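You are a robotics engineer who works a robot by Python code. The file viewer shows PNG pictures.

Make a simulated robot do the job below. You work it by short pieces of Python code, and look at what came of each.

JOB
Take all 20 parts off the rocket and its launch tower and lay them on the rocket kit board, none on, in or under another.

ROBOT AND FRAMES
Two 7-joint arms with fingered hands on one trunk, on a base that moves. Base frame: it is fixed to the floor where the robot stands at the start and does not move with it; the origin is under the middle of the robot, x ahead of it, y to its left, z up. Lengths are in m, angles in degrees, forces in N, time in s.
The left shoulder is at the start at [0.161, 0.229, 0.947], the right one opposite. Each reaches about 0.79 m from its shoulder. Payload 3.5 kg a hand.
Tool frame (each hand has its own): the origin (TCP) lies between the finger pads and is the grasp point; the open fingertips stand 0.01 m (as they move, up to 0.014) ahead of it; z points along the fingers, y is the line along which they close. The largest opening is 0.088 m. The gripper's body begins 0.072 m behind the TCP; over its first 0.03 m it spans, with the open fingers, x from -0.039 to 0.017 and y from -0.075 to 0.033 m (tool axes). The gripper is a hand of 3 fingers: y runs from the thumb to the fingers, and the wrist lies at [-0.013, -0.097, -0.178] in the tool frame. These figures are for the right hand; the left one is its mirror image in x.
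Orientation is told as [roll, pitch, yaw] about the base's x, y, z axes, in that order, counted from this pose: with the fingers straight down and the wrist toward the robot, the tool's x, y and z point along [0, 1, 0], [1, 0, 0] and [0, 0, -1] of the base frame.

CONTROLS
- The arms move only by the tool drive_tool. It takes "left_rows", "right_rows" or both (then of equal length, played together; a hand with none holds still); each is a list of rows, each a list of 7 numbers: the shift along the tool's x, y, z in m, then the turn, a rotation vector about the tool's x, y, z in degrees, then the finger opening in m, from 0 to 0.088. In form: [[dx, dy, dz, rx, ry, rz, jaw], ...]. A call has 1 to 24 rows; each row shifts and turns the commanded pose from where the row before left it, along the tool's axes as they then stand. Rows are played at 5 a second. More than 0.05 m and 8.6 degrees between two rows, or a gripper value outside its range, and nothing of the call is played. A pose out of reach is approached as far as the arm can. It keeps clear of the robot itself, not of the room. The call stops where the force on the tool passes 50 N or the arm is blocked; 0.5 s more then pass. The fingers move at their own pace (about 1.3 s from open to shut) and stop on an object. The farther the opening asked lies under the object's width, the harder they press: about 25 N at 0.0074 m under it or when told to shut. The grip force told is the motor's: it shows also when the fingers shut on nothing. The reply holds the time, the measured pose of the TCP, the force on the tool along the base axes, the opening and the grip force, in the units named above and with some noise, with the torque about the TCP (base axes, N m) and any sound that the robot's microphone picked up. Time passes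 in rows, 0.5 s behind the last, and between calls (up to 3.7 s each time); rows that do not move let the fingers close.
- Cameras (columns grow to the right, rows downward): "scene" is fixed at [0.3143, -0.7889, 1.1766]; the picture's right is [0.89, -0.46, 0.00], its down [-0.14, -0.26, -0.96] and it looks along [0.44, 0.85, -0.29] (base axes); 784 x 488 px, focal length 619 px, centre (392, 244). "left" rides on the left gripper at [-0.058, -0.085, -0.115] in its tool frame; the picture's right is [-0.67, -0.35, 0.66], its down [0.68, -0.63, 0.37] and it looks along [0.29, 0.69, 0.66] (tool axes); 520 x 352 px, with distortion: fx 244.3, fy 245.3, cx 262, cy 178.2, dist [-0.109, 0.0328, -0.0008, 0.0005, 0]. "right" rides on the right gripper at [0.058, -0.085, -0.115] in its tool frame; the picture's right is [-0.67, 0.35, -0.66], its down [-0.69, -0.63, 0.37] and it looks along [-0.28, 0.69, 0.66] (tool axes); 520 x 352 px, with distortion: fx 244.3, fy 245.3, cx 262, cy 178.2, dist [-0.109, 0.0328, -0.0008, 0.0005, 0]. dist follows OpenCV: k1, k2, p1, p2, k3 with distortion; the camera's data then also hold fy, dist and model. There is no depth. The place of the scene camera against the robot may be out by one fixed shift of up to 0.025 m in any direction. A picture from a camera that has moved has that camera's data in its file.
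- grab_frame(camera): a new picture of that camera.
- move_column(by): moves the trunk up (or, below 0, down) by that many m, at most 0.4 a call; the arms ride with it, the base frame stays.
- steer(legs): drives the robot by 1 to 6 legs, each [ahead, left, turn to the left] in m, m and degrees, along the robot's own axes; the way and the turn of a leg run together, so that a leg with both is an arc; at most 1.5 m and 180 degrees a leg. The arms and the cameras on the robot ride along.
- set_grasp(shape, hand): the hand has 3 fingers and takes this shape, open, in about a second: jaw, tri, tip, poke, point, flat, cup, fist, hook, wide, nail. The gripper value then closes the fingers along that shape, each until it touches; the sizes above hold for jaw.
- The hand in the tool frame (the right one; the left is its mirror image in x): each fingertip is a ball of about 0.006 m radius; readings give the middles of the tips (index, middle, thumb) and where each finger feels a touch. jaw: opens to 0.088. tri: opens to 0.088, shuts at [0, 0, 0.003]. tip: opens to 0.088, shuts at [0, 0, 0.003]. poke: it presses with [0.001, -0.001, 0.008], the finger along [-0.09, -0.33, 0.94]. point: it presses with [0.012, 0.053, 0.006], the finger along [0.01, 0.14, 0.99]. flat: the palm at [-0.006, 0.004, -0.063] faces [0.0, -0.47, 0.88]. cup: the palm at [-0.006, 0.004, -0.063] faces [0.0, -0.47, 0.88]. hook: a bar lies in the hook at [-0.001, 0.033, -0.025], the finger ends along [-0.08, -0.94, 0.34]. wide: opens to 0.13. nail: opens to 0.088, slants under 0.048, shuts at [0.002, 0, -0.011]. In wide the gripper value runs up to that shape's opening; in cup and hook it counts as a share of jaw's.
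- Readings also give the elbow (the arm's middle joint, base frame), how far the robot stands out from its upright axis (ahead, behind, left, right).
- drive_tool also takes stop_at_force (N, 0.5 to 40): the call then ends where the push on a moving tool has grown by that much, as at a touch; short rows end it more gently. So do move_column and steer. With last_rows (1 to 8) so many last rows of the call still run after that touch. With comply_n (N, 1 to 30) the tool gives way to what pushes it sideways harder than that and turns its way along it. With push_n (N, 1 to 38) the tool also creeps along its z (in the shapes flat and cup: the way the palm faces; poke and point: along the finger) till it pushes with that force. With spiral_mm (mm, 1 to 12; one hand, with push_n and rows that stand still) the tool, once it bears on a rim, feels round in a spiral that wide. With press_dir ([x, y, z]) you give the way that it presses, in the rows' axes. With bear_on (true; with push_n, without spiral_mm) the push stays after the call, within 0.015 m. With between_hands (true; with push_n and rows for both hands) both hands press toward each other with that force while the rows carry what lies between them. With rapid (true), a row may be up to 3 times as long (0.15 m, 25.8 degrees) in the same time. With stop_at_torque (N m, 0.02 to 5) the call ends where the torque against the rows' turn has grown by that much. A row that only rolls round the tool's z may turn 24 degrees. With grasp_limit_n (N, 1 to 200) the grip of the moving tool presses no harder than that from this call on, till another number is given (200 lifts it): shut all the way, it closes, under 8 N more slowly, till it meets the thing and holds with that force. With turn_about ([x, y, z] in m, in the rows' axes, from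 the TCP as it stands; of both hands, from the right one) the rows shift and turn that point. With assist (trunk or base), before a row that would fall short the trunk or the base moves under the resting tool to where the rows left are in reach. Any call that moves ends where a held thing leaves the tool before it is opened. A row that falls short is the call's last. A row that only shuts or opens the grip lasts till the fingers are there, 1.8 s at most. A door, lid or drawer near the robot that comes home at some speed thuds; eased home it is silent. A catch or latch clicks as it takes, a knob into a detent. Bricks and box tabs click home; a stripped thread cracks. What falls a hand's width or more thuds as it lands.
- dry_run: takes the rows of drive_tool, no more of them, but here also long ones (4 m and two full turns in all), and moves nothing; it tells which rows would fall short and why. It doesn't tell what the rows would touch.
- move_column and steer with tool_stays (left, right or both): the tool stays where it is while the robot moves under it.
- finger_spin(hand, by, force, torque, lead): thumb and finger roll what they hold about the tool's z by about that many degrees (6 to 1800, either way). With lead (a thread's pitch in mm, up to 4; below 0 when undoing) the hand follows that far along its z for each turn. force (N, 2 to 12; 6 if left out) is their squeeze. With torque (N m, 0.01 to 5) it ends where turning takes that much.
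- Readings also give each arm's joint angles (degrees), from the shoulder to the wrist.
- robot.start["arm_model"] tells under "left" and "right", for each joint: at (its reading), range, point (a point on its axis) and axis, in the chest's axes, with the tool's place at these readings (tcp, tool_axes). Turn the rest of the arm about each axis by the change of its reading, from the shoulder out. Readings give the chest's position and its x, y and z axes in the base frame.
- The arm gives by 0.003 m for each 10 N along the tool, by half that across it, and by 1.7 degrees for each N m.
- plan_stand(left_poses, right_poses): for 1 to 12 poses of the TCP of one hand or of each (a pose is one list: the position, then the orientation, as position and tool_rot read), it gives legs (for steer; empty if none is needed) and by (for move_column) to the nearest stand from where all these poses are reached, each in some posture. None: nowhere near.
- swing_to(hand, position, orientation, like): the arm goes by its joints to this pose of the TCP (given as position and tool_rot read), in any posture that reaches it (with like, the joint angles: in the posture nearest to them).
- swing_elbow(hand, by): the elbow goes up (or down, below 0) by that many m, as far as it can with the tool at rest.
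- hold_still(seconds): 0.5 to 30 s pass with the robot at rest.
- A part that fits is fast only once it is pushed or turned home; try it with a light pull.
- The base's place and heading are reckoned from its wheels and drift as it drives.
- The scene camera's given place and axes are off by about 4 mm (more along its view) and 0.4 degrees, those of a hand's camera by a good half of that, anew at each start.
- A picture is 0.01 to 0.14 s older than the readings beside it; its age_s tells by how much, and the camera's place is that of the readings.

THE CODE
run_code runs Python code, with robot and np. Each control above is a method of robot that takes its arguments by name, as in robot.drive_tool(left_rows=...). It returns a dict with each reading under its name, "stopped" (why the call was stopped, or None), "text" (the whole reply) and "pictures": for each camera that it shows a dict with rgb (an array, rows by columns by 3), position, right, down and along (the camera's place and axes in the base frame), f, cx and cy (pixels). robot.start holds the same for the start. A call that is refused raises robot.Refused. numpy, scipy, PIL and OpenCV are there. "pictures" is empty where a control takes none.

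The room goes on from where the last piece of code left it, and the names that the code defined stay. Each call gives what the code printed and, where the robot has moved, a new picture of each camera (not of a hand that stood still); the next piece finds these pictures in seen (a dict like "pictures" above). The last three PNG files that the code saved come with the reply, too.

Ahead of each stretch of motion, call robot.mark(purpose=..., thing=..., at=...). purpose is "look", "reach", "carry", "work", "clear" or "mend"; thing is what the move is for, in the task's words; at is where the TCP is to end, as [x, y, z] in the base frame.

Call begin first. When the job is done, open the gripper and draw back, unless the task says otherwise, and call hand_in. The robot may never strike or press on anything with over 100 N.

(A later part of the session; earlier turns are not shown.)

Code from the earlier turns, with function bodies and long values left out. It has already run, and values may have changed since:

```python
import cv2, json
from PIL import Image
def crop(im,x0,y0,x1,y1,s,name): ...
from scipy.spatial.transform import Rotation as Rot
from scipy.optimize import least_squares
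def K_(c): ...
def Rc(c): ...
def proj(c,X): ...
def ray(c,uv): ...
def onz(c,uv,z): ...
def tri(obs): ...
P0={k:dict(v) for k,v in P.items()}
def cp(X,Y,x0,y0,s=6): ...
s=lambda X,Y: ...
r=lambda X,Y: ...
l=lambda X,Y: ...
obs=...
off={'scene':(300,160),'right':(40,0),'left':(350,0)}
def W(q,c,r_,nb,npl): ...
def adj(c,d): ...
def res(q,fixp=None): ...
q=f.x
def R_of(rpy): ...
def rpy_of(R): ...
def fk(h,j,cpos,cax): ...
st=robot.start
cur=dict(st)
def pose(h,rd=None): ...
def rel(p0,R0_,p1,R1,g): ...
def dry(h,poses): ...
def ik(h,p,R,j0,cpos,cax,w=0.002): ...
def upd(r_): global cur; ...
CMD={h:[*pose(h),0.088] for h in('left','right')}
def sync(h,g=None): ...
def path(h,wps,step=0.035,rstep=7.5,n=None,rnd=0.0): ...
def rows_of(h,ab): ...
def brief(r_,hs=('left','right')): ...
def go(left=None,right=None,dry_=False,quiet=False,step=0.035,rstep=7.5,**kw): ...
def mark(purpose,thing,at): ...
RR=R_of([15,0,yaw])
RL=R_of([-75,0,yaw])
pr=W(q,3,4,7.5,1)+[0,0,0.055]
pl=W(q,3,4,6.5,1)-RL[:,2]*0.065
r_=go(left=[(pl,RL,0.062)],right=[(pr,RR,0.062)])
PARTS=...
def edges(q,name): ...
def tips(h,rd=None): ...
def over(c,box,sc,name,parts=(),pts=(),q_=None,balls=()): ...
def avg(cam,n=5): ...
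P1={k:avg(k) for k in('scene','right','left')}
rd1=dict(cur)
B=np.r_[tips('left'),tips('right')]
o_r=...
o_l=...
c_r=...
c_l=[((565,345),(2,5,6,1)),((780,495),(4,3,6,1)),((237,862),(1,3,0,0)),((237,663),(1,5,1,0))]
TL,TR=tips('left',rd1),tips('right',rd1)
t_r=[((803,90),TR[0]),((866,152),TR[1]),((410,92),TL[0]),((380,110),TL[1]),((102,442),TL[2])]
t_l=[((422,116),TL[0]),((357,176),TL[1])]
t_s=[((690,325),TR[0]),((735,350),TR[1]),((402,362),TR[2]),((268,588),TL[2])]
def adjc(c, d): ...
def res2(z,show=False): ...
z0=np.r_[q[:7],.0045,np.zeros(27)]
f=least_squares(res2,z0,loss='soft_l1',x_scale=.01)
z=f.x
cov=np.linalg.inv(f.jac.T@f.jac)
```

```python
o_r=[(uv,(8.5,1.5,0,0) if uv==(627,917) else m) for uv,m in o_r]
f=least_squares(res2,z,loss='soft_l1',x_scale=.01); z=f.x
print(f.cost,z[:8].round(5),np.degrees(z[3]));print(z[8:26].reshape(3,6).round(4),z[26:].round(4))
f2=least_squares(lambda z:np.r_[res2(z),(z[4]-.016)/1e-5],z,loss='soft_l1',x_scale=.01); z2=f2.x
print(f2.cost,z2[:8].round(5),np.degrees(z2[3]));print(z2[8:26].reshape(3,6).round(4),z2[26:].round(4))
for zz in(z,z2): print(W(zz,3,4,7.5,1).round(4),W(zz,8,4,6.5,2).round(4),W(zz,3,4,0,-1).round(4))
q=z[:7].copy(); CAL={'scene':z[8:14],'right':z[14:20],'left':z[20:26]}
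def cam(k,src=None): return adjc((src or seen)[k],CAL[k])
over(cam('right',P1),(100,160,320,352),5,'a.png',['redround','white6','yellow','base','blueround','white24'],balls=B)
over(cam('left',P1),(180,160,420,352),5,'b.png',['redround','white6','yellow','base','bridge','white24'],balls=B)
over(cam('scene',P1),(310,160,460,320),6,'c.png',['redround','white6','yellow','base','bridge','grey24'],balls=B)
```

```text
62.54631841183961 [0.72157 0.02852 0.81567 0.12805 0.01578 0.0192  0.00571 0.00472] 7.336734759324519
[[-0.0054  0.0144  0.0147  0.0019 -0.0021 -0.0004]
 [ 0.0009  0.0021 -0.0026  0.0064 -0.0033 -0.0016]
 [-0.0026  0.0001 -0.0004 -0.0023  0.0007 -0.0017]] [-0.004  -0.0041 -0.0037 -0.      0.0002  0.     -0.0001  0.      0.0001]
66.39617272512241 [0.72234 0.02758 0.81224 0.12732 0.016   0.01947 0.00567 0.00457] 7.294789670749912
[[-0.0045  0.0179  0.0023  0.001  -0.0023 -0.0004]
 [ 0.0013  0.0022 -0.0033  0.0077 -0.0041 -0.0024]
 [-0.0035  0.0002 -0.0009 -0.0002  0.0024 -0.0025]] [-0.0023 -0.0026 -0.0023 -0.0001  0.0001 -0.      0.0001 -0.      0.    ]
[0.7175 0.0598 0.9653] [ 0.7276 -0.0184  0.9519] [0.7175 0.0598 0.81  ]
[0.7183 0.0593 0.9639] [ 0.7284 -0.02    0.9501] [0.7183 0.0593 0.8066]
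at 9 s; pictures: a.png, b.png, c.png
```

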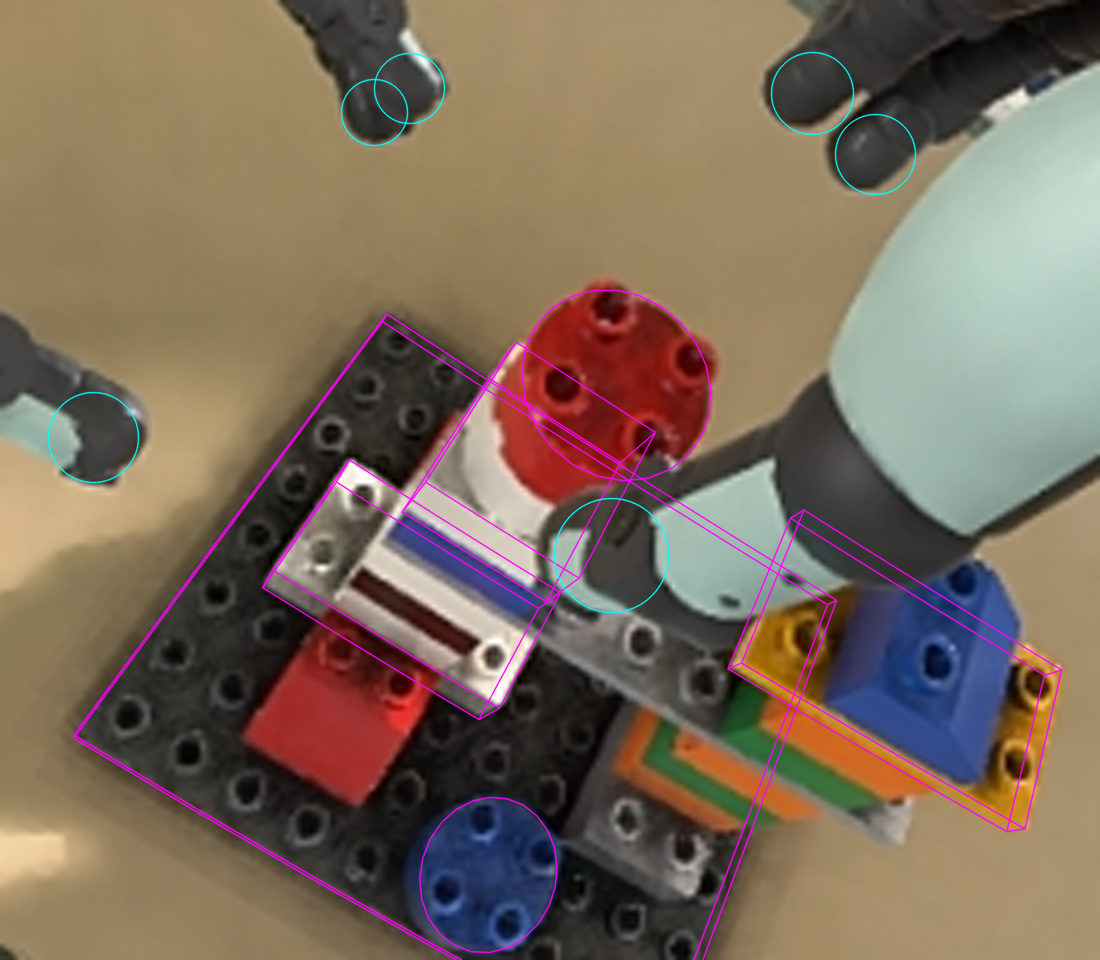

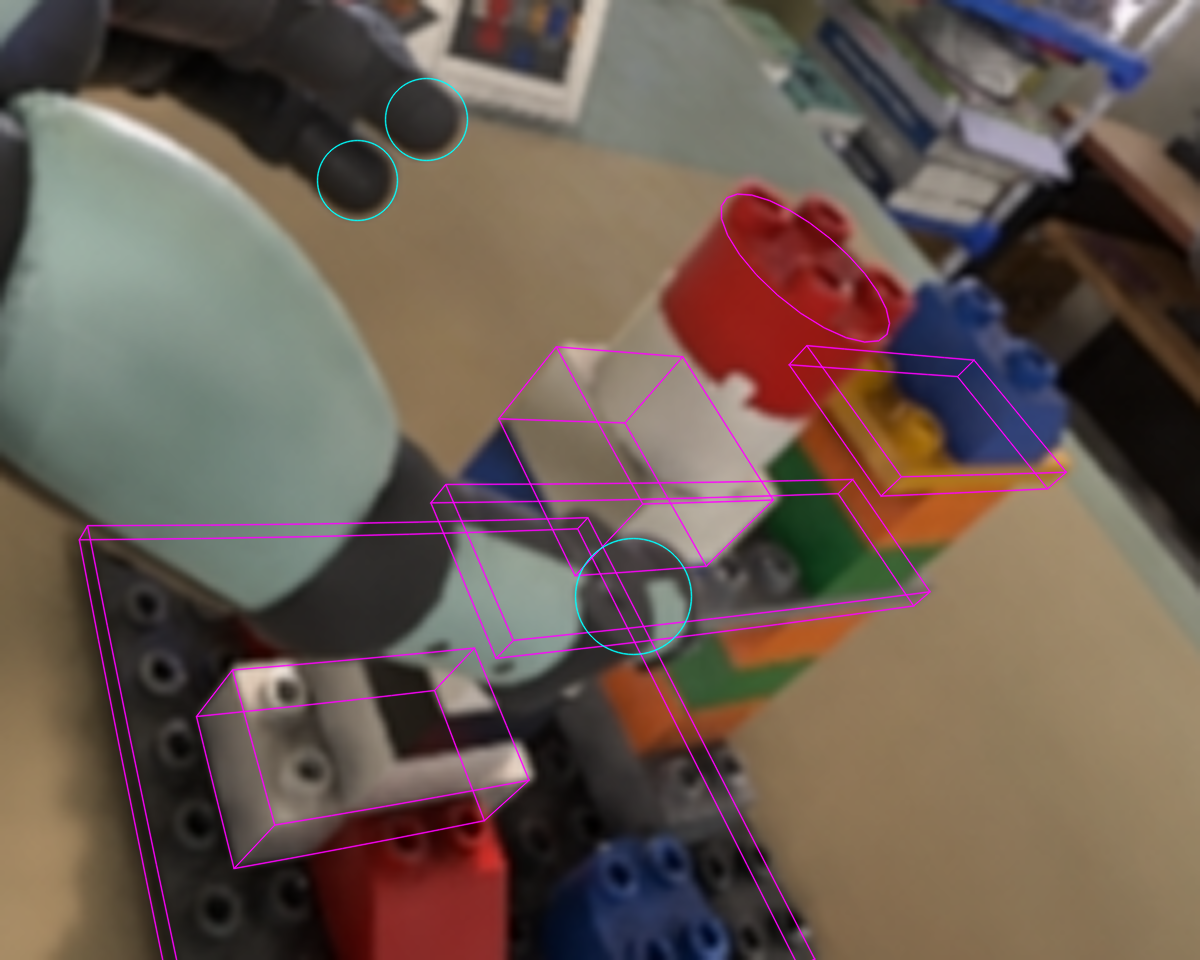

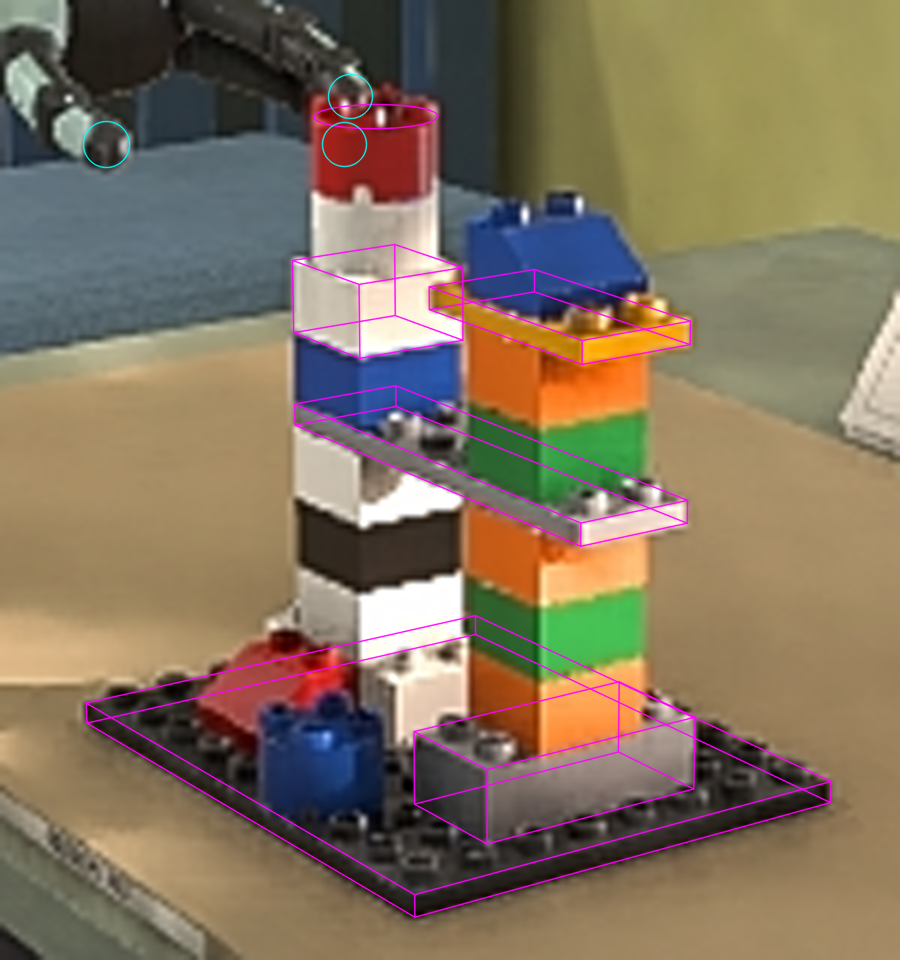

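```python
q=(z[:7]+z2[:7])/2*0.6+z[:7]*0.4; yaw=np.degrees(q[3]); print(q)
RR=R_of([15,0,yaw]); RL=R_of([-75,0,yaw])
def tcpR(c,R=None,dz=0.001): R=RR if R is None else R; return c+[0,0,dz]-R@np.array([-0.001,0,0.0025])
def tcpL(c,R=None,dz=-0.002): R=RL if R is None else R; return c+[0,0,dz]-R@np.array([0.0,0,0.0025])
sync('left');sync('right')
pr=tcpR(W(q,3,4,7.5,1)); pl=tcpL(W(q,3,4,6.5,1))
mark('reach','red round nose brick of the rocket',pr)
r_=go(left=[(pl-RL[:,2]*.015,RL,.052,.02),(pl,RL,.052,.008)],right=[(pr+[0,0,.02],RR,.052,.015),(pr,RR,.052,.008)])
def look(parts=(),half=0.05,ctr=None,which=('right','left','scene'),fresh=False):
    B=np.r_[tips('left'),tips('right')]; ims=[]
    ctr=pose('right')[0] if ctr is None else ctr
    for k in which:
        c=adjc(robot.grab_frame(camera=k)['pictures'][k],CAL[k]); uv=proj(c,ctr)[0]; hw=int(half*c['f']/((ctr-c['position'])@c['along']))
        H_,W_=c['rgb'].shape[:2]; hw=min(hw,H_//2-1)
        x0=int(np.clip(uv[0]-hw,0,W_-2*hw)); y0=int(np.clip(uv[1]-hw,0,H_-2*hw))
        im=over(c,(x0,y0,x0+2*hw,y0+2*hw),560/(2*hw),None,parts,balls=B); ims.append(cv2.resize(im,(560,560)))
    Image.fromarray(np.hstack(ims)).save('a.png')
look(['redround'])
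```

```text
[0.72180158 0.02823717 0.81463626 0.12783055 0.0158479  0.01927806
 0.00570176]
t 10.7 stopped: None ["left joints allow a turn about the tool's z of: [360.0, -130.0]", "right joints allow a turn about the tool's z of: [140.0, -50.0]"]
  l [0.7179, 0.0612, 0.9461] [-75.1, 0.1, 7.0] F [0.0, -0.1, -0.3] M [0.0, -0.05, 0.0] gap 0.0516 grip 0.2 err [ 0.4 -0.9  1.8]
  r [0.716, 0.0628, 0.9676] [15.1, 0.3, 7.8] F [0.1, 0.7, 0.2] M [-0.01, 0.01, -0.01] gap 0.0525 grip 0.0 err [-1.7  2.8 -1. ]
at 11 s; pictures: scene, right, left, a.png
```

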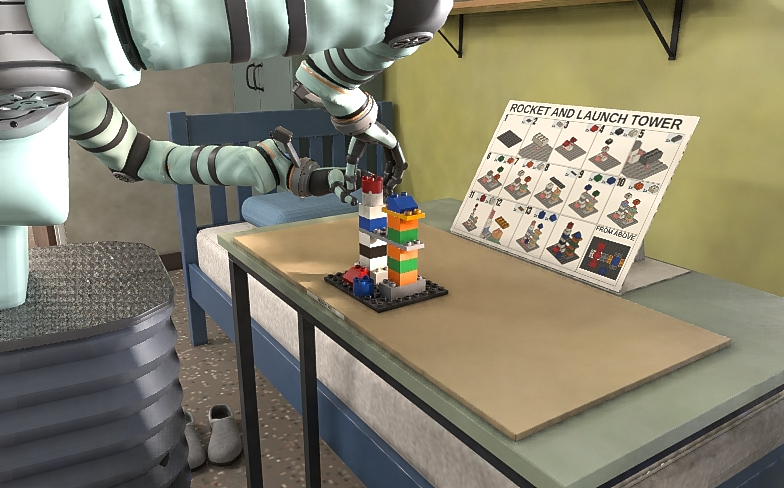

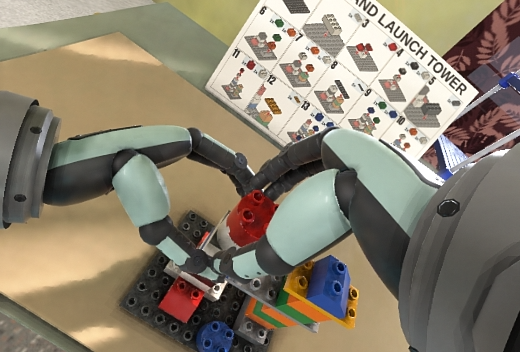

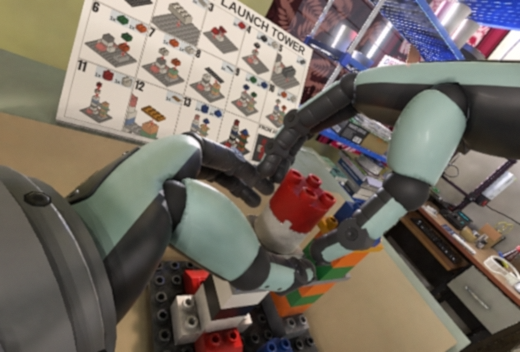

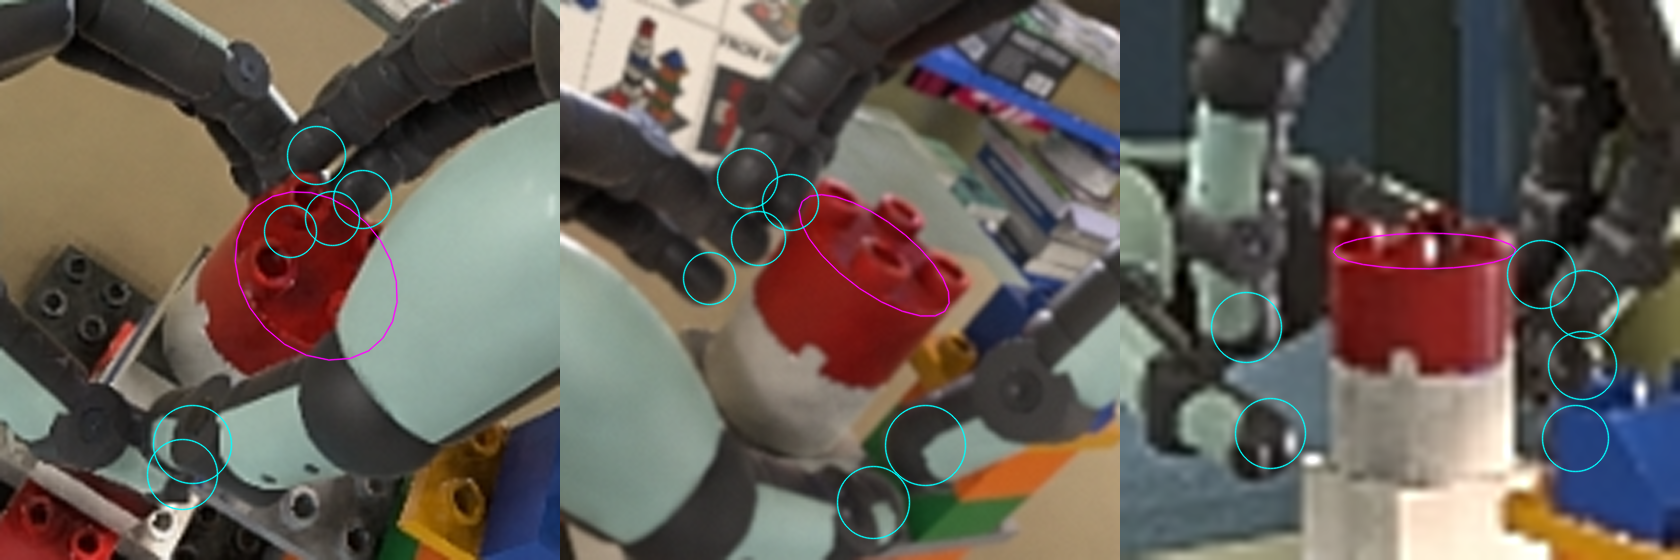

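```python
for h in('left','right'):
    p,R=pose(h)
    cs=[robot.grab_frame(camera=h)['pictures'][h] for i in range(4)]
    print(h,[np.round(c['position'],4) for c in cs])
    print(R.T@(cs[0]['position']-p), R_of(rd1[h+'_tool_rot']).T@(P1[h]['position']-rd1[h+'_position']), R_of(st[h+'_tool_rot']).T@(P0[h]['position']-st[h+'_position']))
    print((Rc(cs[0])@R).round(4))
print(cur['text'])
```

```text
left [array([0.6209, 0.1478, 1.0321]), array([0.6209, 0.1478, 1.0321]), array([0.6209, 0.1478, 1.0321]), array([0.6209, 0.1478, 1.0321])]
[-0.05782226 -0.08587306 -0.11656313] [-0.05858487 -0.08529372 -0.11518227] [-0.0569     -0.08659657 -0.11254903]
[[-0.6689 -0.3469  0.6574]
 [ 0.6857 -0.6293  0.3656]
 [ 0.2869  0.6954  0.6589]]
right [array([0.6292, 0.0792, 1.0942]), array([0.6292, 0.0792, 1.0942]), array([0.6292, 0.0792, 1.0942]), array([0.6292, 0.0792, 1.0942])]
[ 0.05992579 -0.0844329  -0.11450216] [ 0.05857672 -0.08507311 -0.11437724] [ 0.058      -0.08610023 -0.1146499 ]
[[-0.6683  0.3479 -0.6575]
 [-0.6862 -0.6295  0.3644]
 [-0.2872  0.6948  0.6594]]
time: 10.7
left_position: [0.7179, 0.0612, 0.9461]
left_tool_rot: [-75.1, 0.1, 7.0]
left_force: [0.0, -0.1, -0.3]
left_moment: [0.0, -0.05, 0.0]
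left_finger_gap: 0.0516
left_grasp_force: 0.2
left_shape: jaw
left_fingertips: [[-0.0058, 0.0309, 0.003], [0.0092, 0.0323, 0.0025], [-0.0007, -0.0326, 0.002]]
left_joint angles: [32.0, 49.4, -41.8, 113.4, 28.8, -20.7, 115.8]
left_elbow: [0.4086, 0.4403, 0.9791]
right_position: [0.716, 0.0628, 0.9676]
right_tool_rot: [15.1, 0.3, 7.8]
right_force: [0.1, 0.7, 0.2]
right_moment: [-0.01, 0.01, -0.01]
right_finger_gap: 0.0525
right_grasp_force: 0.0
right_shape: jaw
right_fingertips: [[0.0046, 0.032, 0.0034], [-0.0092, 0.0319, 0.0029], [-0.0001, -0.0327, 0.0035]]
right_joint angles: [100.6, 35.9, -89.0, 103.4, -144.2, 69.5, -98.4]
right_elbow: [0.5816, -0.2822, 1.2164]
left joints allow a turn about the tool's z of: [360.0, -130.0]
right joints allow a turn about the tool's z of: [140.0, -50.0]
trunk travel left (down, up): [-0.238, 0.217]
robot x, y, heading: [0.2174, 0.0002, 0.4]
stands out: [0.562, 0.236, 0.516, 0.341]
chest position: [0.2259, -0.0002, 1.1615]
chest axes: [[0.9918, 0.0028, -0.1275], [-0.0029, 1.0, -0.0007], [0.1275, 0.0011, 0.9918]]
at 11 s; pictures: none, as the robot has not moved
```

```python
SAMP=[]
def add_sample(h,c,rd):
    p,R=np.array(rd[h+'_position']),R_of(rd[h+'_tool_rot']); M=Rc(c)@R; t=R.T@(c['position']-p)
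    if h=='left': t=t*[-1,1,1]; M=np.diag([-1,1,1])@M@np.diag([-1,1,1])
    SAMP.append((t,M))
def mount(h):
    t=(np.sum([s_[0] for s_ in SAMP],0)+10*np.array([.058,-.085,-.115]))/(len(SAMP)+10); M=Rot.from_matrix([s_[1] for s_ in SAMP]).mean().as_matrix()
    if h=='left': t=t*[-1,1,1]; M=np.diag([-1,1,1])@M@np.diag([-1,1,1])
    return t,M
P2={k:avg(k,3) for k in('scene','right','left')}; rd2=dict(cur)
for h in('left','right'):
    add_sample(h,P0[h],st);add_sample(h,P1[h],rd1);add_sample(h,P2[h],rd2)
print(mount('right'),[np.degrees(Rot.from_matrix(s_[1]@mount('right')[1].T).magnitude()).round(2) for s_ in SAMP])
def tpose(h,c=None):
    c=c or robot.grab_frame(camera=h)['pictures'][h]; t,M=mount(h); R=Rc(c).T@M
    return np.array(c['position'])-R@t,R
def tips(h,rd=None,c=None):
    rd=rd or cur; p,R=tpose(h,c); return p+np.array(rd[h+'_fingertips'])@R.T
for h in('left','right'):
    p,R=tpose(h); print(h,p.round(4),rpy_of(R).round(2),((p-CMD[h][0])*1000).round(1))
def sync(h,g=None):
    p,R=tpose(h); CMD[h][0]=p; CMD[h][1]=R
    if g is not None: CMD[h][2]=g
B=np.r_[tips('left'),tips('right')]
over(cam('right',P2),(110,150,370,352),5,'a.png',[],balls=B)
over(cam('left',P2),(160,130,400,352),5,'b.png',[],balls=B)
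over(cam('scene',P2),(320,140,430,230),10,'c.png',[],balls=B)
```

```text
(array([ 0.0581131 , -0.0852106 , -0.11486398]), array([[-0.67005036,  0.34813407, -0.65561817],
       [-0.68534214, -0.62945436,  0.3661876 ],
       [-0.28519934,  0.69468689,  0.66035707]])) [np.float64(0.16), np.float64(0.05), np.float64(0.14), np.float64(0.14), np.float64(0.15), np.float64(0.16)]
left [0.7171 0.0631 0.946 ] [-74.98   0.11   7.08] [-0.3  1.1  1.8]
right [0.7166 0.0644 0.9678] [14.94  0.29  7.79] [-1.1  4.4 -0.8]
at 11 s; pictures: a.png, b.png, c.png
```

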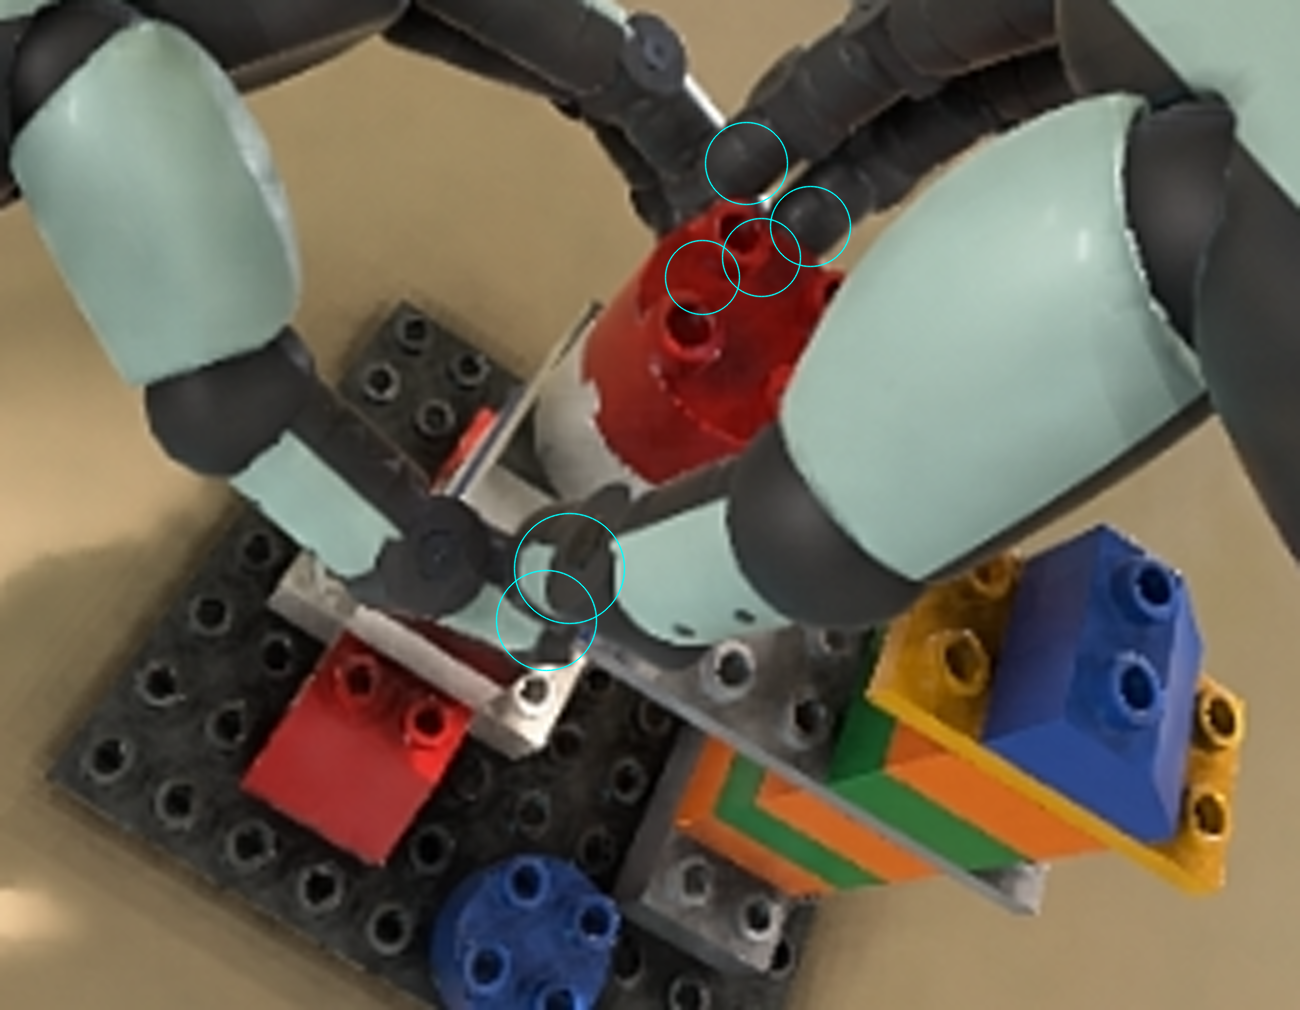

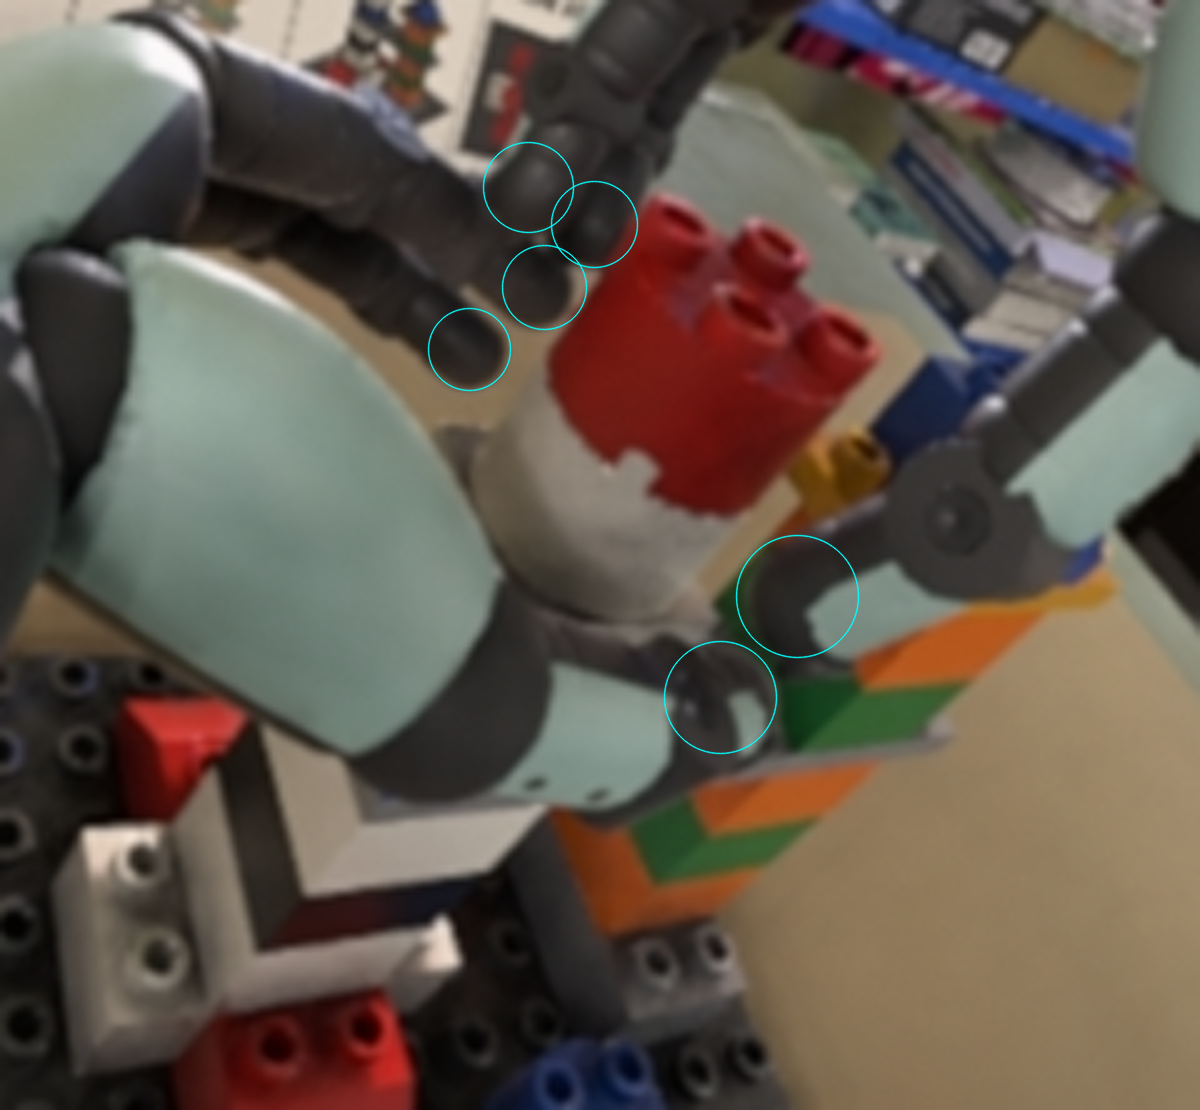

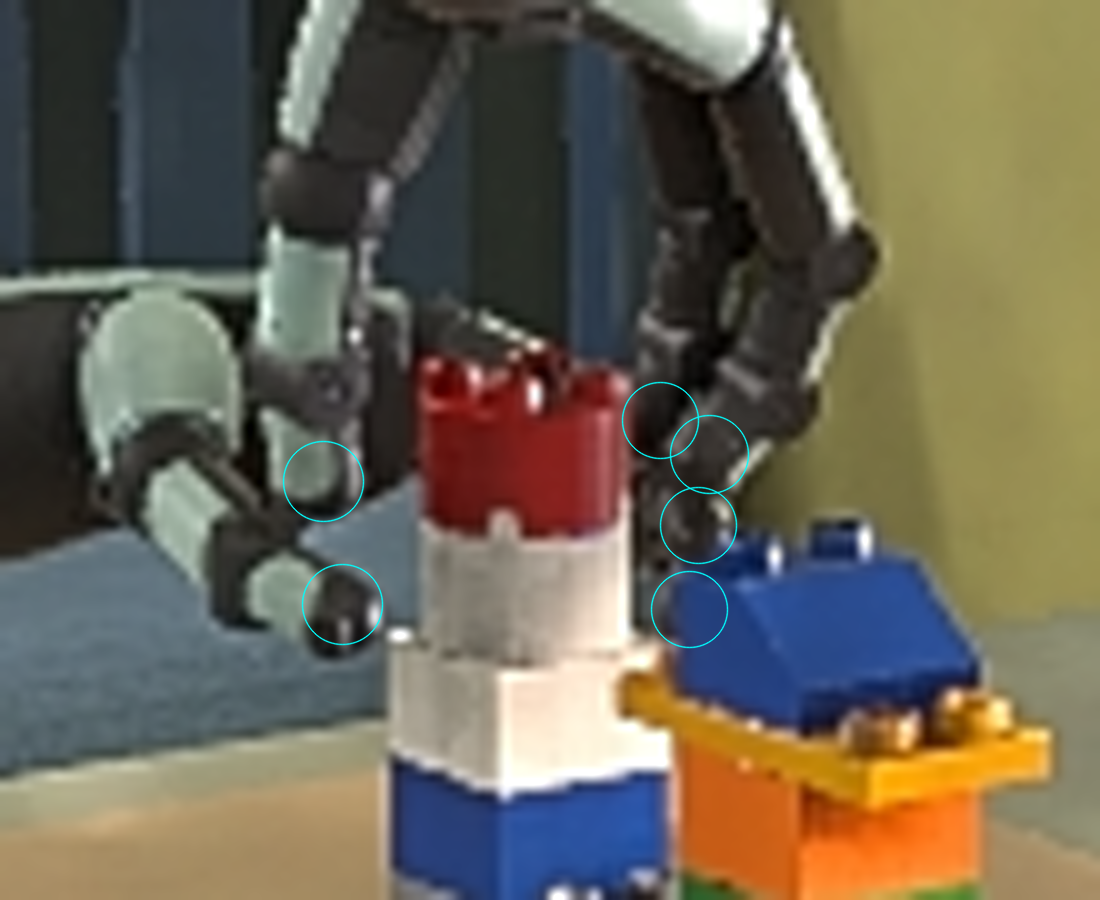

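```python
o_r2=[((413,331),(.5,7.5,0,0)),((379,381),(.5,6.5,0,0)),((469,368),(1.5,7.5,0,0)),((433,418),(1.5,6.5,0,0)),((108,757),(.5,.5,0,0)),((160,684),(.5,1.5,0,0)),((211,613),(.5,2.5,0,0)),((178,801),(1.5,.5,0,0)),((249,844),(2.5,.5,0,0)),((320,887),(3.5,.5,0,0)),((391,927),(4.5,.5,0,0)),
((358,680),(2.5,2.5,1,0)),((428,721),(3.5,2.5,1,0)),((534,690),(4.5,3.5,1,0)),((527,883),(5.5,1.5,1,0)),((595,920),(6.5,1.5,1,0)),((487,966),(5.5,.5,1,0)),((759,917),(8.5,2.5,1,0)),((730,667),(5.5,3.5,4,1)),((808,717),(6.5,3.5,4,1)),
((963,660),(6.5,3.5,6,2)),((1221,716),(9.5,4.5,6,2)),((1210,816),(9.5,3.5,6,2)),((1137,687),(7.5,3.5,7,2)),((1152,585),(7.5,4.5,7,2)),((690,322),(2.5,3.5,8,1)),((743,228),(2.5,4.5,8,1))]
o_l2=[((680,218),(2.5,4.5,8,1)),((772,242),(3.5,4.5,8,1)),((750,312),(2.5,3.5,8,1)),((845,333),(3.5,3.5,8,1)),((141,860),(1.5,4.5,1,0)),((160,957),(1.5,3.5,1,0)),((277,1045),(2.5,2.5,1,0)),((365,1028),(3.5,2.5,1,0)),((715,948),(8.5,2.5,1,0)),((657,962),(7.5,2.5,1,0))]
TL,TR=tips('left',rd1,P1['left']),tips('right',rd1,P1['right']); TL2,TR2=tips('left',rd2,P2['left']),tips('right',rd2,P2['right'])
t_r=[((803,90),TR[0]),((866,152),TR[1]),((410,92),TL[0]),((380,110),TL[1]),((102,442),TL[2])]
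t_l=[((422,116),TL[0]),((357,176),TL[1])]
t_s=[((690,325),TR[0]),((735,350),TR[1]),((402,362),TR[2]),((268,588),TL[2])]
def res3(z):
    o=list(res2(z[:35])); qq=z[:7];hs=z[7]
    cr=adjc(P2['right'],z[14:20]);cl=adjc(P2['left'],z[20:26]);cs=adjc(P2['scene'],z[8:14])
    for uv,m in o_r2: o.extend((proj(cr,W(qq,*m)+[0,0,hs])[0]-cp(*uv,110,150,5))/.4)
    for uv,m in o_l2: o.extend((proj(cl,W(qq,*m)+[0,0,hs])[0]-cp(*uv,160,130,5))/.6)
    for uv,X in[((530,185),TR2[0]),((590,222),TR2[1]),((538,287),TL2[0]),((468,348),TL2[1]),((805,597),TR2[2])]: o.extend((proj(cl,X)[0]-cp(*uv,160,130,5))/1.5)
    for uv,X in[((745,163),TR2[0]),((810,220),TR2[1])]: o.extend((proj(cr,X)[0]-cp(*uv,110,150,5))/1.5)
    for uv,X in[((318,478),TR2[2]),((337,615),TL2[2]),((706,455),TR2[1])]: o.extend((proj(cs,X)[0]-cp(*uv,320,140,10))/1.)
    return np.array(o)
f=least_squares(res3,z,loss='soft_l1',x_scale=.01); z=f.x
print(f.cost,len(f.fun),z[:8].round(5),np.degrees(z[3]));print(z[8:26].reshape(3,6).round(4),z[26:].round(4))
print(f.fun[-94:].round(1))
cov=np.linalg.inv(f.jac.T@f.jac); print(np.sqrt(np.diag(cov))[:8].round(5))
print(W(z,3,4,7.5,1).round(4),W(z,8,4,6.5,2).round(4),W(z,3,4,0,-1).round(4))
```

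```text
78.96526145734867 358 [0.72137 0.02891 0.81641 0.12787 0.01577 0.01909 0.00588 0.00501] 7.32669287297459
[[-0.0058  0.0138  0.0168  0.0021 -0.0021 -0.001 ]
 [ 0.0008  0.0033 -0.0029  0.0053 -0.0039 -0.0019]
 [-0.0033 -0.      0.0002 -0.0031 -0.0027 -0.0024]] [-0.0046 -0.005  -0.0042 -0.0002 -0.001  -0.0001  0.0001  0.0002 -0.0003]
[ 0.8  0.3 -0.1 -0.1 -0.2 -0.1  0.9 -0.  -0.3  0.1  0.4 -0.6 -0.3  0.4
  0.4  0.2  0.3  0.3  0.  -0.2 -0.6  0.2  1.1 -0.5  0.3  0.3 -0.1  0.4
 -0.3 -0.6  0.2  0.8 -0.2  0.1 -0.7 -0.2  1.7  1.   0.8 -0.5 -0.9  0.4
 -0.4  0.5 -1.  -0.6 -0.3  0.2  0.9  0.   0.6 -0.1 -1.   0.3  0.1  0.3
  0.6  0.3 -0.9 -0.2 -0.6 -0.7  0.8  0.   0.1 -0.2 -0.1 -0.4  0.3 -0.7
 -0.5  0.2 -0.7  0.1 -0.1  0.5  0.8  0.5  0.9  0.3  0.2  0.4 -0.4  0.3
  0.1 -0.8  0.  -0.1  0.6  0.5  0.6 -0.9  0.4  0.1]
[5.20e-04 4.70e-04 1.01e-03 2.04e-03 5.00e-05 1.00e-04 2.00e-04 4.80e-04]
[0.7173 0.0602 0.9655] [ 0.7274 -0.018   0.9523] [0.7173 0.0602 0.8105]
at 11 s; pictures: none, as the robot has not moved
```

```python
q=z[:7].copy(); CAL={'scene':z[8:14],'right':z[14:20],'left':z[20:26]}; yaw=np.degrees(q[3])
RR=R_of([15,0,yaw]); RL=R_of([-75,0,yaw])
def brief(r_,hs=('left','right')):
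    print('t',r_['time'],'stopped:',r_['stopped'],[l_ for l_ in r_['text'].split('\n') if not l_.startswith(('left_','right_','left joints','right joints','time','trunk','robot x','stands','chest')) or 'touch' in l_ or 'mean' in l_])
    for h in hs:
        p,R=tpose(h)
        print(' ',h[0],p.round(4),rpy_of(R).round(1),'F',r_[h+'_force'],'M',r_[h+'_moment'],'gap',r_[h+'_finger_gap'],'grip',r_[h+'_grasp_force'],'err',((p-CMD[h][0])*1000).round(1))
def hold(h,n,g=None):
    p,R,g0=CMD[h]; return [(p,R,g0 if g is None else g)]*n
sync('left');sync('right')
pr=tcpR(W(q,3,4,7.5,1),dz=0.002); pl=tcpL(W(q,3,4,6.5,1))
mark('reach','white round brick, to steady the rocket',pl)
r_=go(left=[(pl,RL,.044),(pl,RL,0),(pl,RL,0),(pl,RL,0)],right=[(pr,RR,.046)]*4,grasp_limit_n=8)
print(r_['text'])
```

```text
t 12.8 stopped: None ['left_mean force: [-0.37, -0.3, -0.19]', 'left_touch: [[-0.0044, 0.0141, 0.0041], [0.0089, 0.0135, 0.0025], [-0.0004, -0.0166, 0.003]]', 'right_mean force: [-0.12, -0.07, -0.11]']
  l [0.7175 0.0629 0.9444] [-75.1   0.1   7. ] F [-0.1, -0.3, 0.5] M [0.0, 0.03, -0.05] gap 0.0269 grip 8.2 err [ 0.5  0.3 -0.6]
  r [0.7169 0.0586 0.9687] [15.4  0.1  7.3] F [-0.3, 0.3, -0.4] M [0.0, -0.02, 0.02] gap 0.0454 grip 0.1 err [-0.4 -1.9 -1.4]
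time: 12.8
left_position: [0.7182, 0.0612, 0.9443]
left_tool_rot: [-75.1, 0.1, 6.9]
left_force: [-0.1, -0.3, 0.5]
left_mean force: [-0.37, -0.3, -0.19]
left_moment: [0.0, 0.03, -0.05]
left_finger_gap: 0.0269
left_grasp_force: 8.2
left_shape: jaw
left_fingertips: [[-0.0051, 0.0181, 0.0028], [0.0091, 0.0188, 0.0034], [0.0005, -0.0214, 0.0031]]
left_touch: [[-0.0044, 0.0141, 0.0041], [0.0089, 0.0135, 0.0025], [-0.0004, -0.0166, 0.003]]
left_joint angles: [32.1, 49.4, -41.9, 113.2, 28.9, -20.5, 115.7]
left_elbow: [0.4086, 0.4403, 0.9791]
right_position: [0.7154, 0.0589, 0.969]
right_tool_rot: [15.2, 0.1, 7.2]
right_force: [-0.3, 0.3, -0.4]
right_mean force: [-0.12, -0.07, -0.11]
right_moment: [0.0, -0.02, 0.02]
right_finger_gap: 0.0454
right_grasp_force: 0.1
right_shape: jaw
right_fingertips: [[0.0051, 0.0293, 0.003], [-0.0095, 0.0287, 0.003], [-0.0003, -0.0305, 0.0035]]
right_joint angles: [100.5, 36.8, -88.9, 104.3, -144.6, 69.5, -97.8]
right_elbow: [0.5788, -0.2882, 1.2156]
left joints allow a turn about the tool's z of: [360.0, -130.0]
right joints allow a turn about the tool's z of: [140.0, -50.0]
trunk travel left (down, up): [-0.238, 0.217]
robot x, y, heading: [0.2174, 0.0002, 0.4]
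stands out: [0.56, 0.236, 0.516, 0.346]
chest position: [0.2258, -0.0001, 1.1615]
chest axes: [[0.9918, 0.0028, -0.1274], [-0.0029, 1.0, -0.0008], [0.1274, 0.0012, 0.9918]]
at 13 s; pictures: scene, right, left
```

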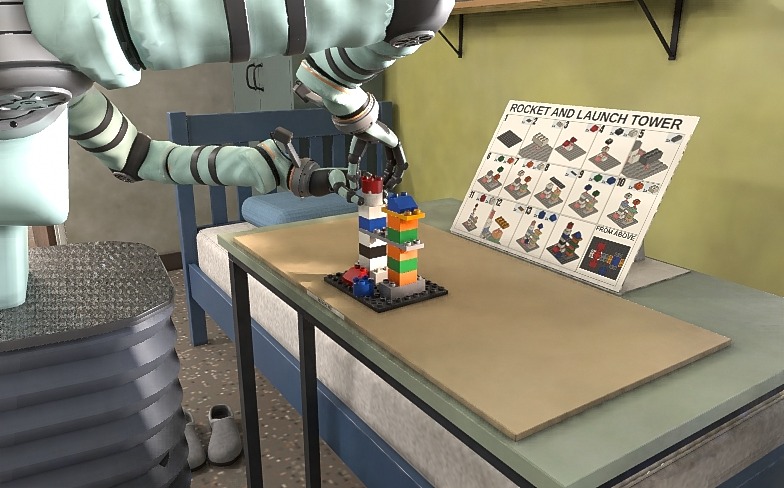

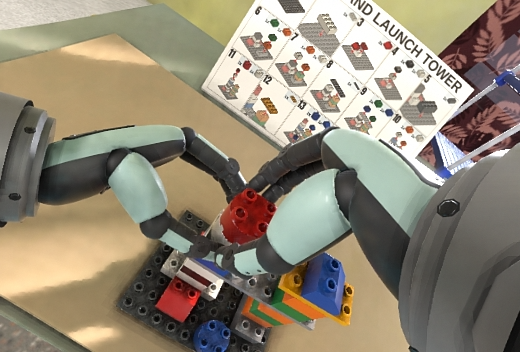

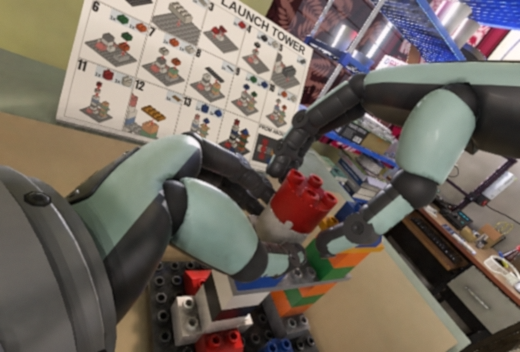

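```python
mark('reach','red round nose brick of the rocket',pr)
r_=go(left=hold('left',3,0),right=[(pr+[0,.001,0],RR,0)]*3,grasp_limit_n=22)
print({k:r_[k] for k in r_ if 'fingertips' in k})
```

```text
t 13.9 stopped: None ['left_mean force: [-0.83, -0.37, 1.1]', 'left_touch: [[-0.0041, 0.0151, 0.0034], [0.0105, 0.0153, 0.0031], [0.0006, -0.0167, 0.0031]]', 'right_mean force: [1.12, 0.09, 0.01]', 'right_touch: [[0.0043, 0.0166, 0.0035], [-0.008, 0.0166, 0.0042], [0.0004, -0.0148, 0.0034]]']
  l [0.7171 0.0632 0.9447] [-75.2   0.    7.4] F [0.0, -1.0, 1.3] M [0.01, -0.08, -0.05] gap 0.0228 grip 21.5 err [ 0.   0.6 -0.4]
  r [0.7169 0.0606 0.969 ] [15.3  0.1  7.3] F [1.5, 0.6, 0.8] M [0.02, 0.02, 0.02] gap 0.0264 grip 8.2 err [-0.5 -0.9 -1.2]
{'left_fingertips': [[-0.0044, 0.0181, 0.0031], [0.0095, 0.0186, 0.0029], [-0.0004, -0.0209, 0.0019]], 'right_fingertips': [[0.0048, 0.0214, 0.0043], [-0.0092, 0.0195, 0.0039], [0.0001, -0.021, 0.0026]]}
at 14 s; pictures: scene, right, left
```

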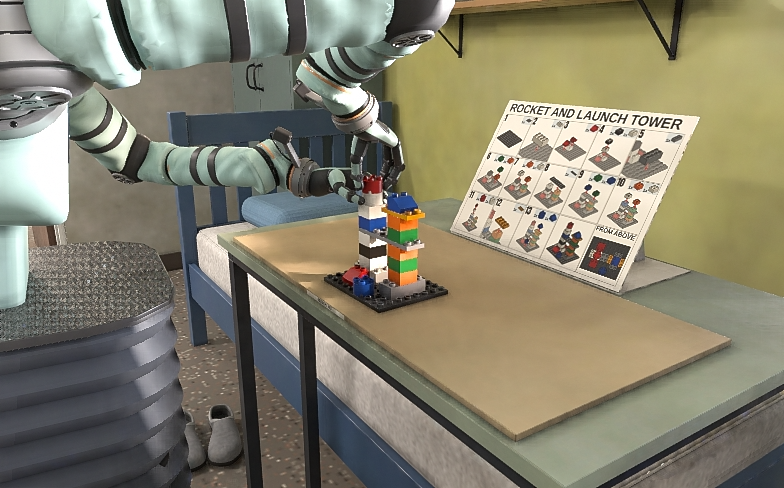

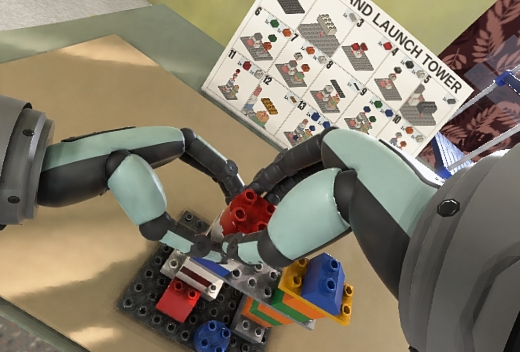

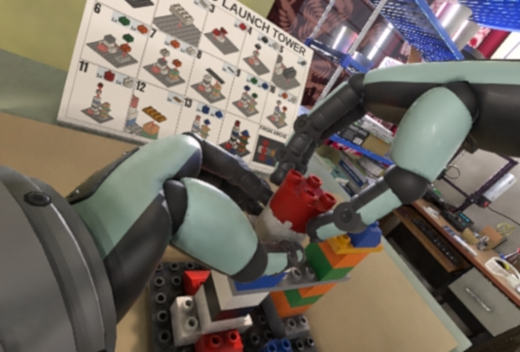

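```python
p0=CMD['right'][0].copy()
mark('work','red round nose brick, pull it off',p0+[0,0,.02])
r_=go(right=[(p0,RR,0),(p0,RR,0),(p0+[0,0,.004],RR,0,.0015)])
print({k:r_[k] for k in r_ if 'fingertips' in k})
```

```text
t 15.2 stopped: None ['left_touch: [[-0.0034, 0.0154, 0.0026], [0.0105, 0.0133, 0.0033], [-0.0007, -0.0168, 0.0026]]', 'right_touch: [[0.0044, 0.016, 0.0038], [-0.0086, 0.0149, 0.0041], [-0.0005, -0.015, 0.0026]]']
  l [0.7185 0.0629 0.9471] [-75.2  -0.1   7.4] F [-0.9, -1.7, 5.4] M [0.02, -0.05, -0.03] gap 0.0226 grip 22.3 err [1.5 0.3 2. ]
  r [0.7174 0.0611 0.9703] [15.3  0.2  7.3] F [0.7, 1.0, -5.7] M [0.02, 0.06, 0.01] gap 0.0223 grip 21.8 err [ 0.1 -0.4 -3.8]
{'left_fingertips': [[-0.0044, 0.017, 0.0035], [0.0095, 0.0186, 0.0029], [-0.0005, -0.0199, 0.0018]], 'right_fingertips': [[0.005, 0.017, 0.0034], [-0.0103, 0.0192, 0.0032], [-0.0001, -0.0179, 0.0017]]}
at 15 s; pictures: scene, right
```

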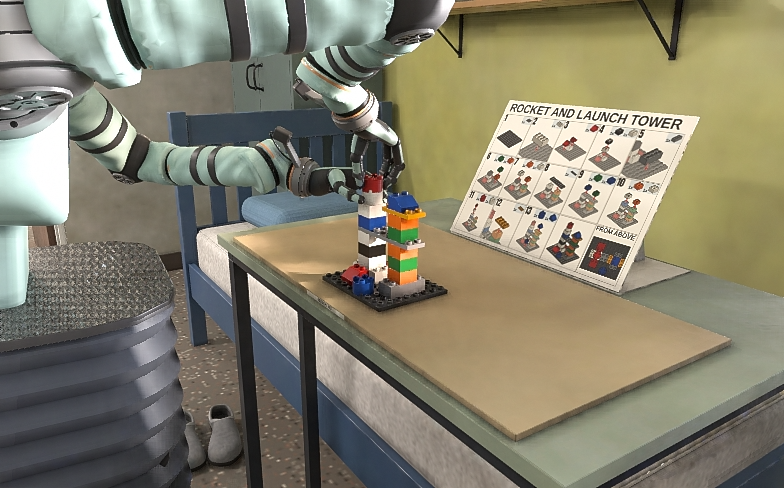

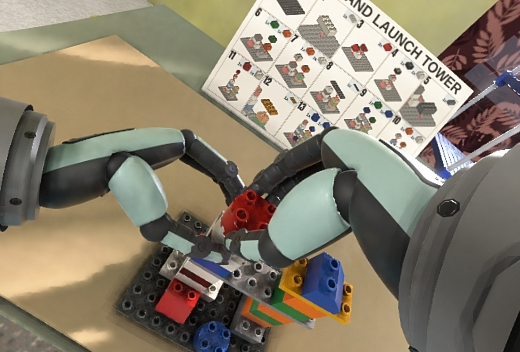

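```python
pL=CMD['left'][0].copy()
r_=go(left=[(pL+[0,0,-.005],RL,0,.002)],right=[(p0+[0,0,.007],RR,0,.0015)])
print({k:r_[k] for k in r_ if 'fingertips' in k})
```

```text
t 16.2 stopped: None ['left_touch: [[-0.0039, 0.0155, 0.003], [0.0098, 0.0142, 0.0031], [-0.0005, -0.017, 0.003]]', 'right_touch: [[0.004, 0.0151, 0.0032], [-0.0096, 0.0153, 0.0044], [-0.0003, -0.0147, 0.0021]]', 'heard: pop']
  l [0.7169 0.0632 0.9427] [-75.3  -0.4   7.4] F [-0.4, 0.8, 9.4] M [-0.02, -0.09, 0.0] gap 0.0225 grip 21.8 err [-0.1  0.6  2.6]
  r [0.7171 0.0596 0.9767] [15.4  0.   7.3] F [0.5, 0.2, 0.1] M [-0.02, 0.0, 0.0] gap 0.0224 grip 22.5 err [-0.2 -1.9 -0.4]
{'left_fingertips': [[-0.005, 0.0182, 0.003], [0.0089, 0.0184, 0.0029], [-0.0005, -0.0199, 0.0018]], 'right_fingertips': [[0.005, 0.017, 0.0034], [-0.0103, 0.0183, 0.0033], [-0.0001, -0.0179, 0.0017]]}
at 16 s; pictures: scene, right
```

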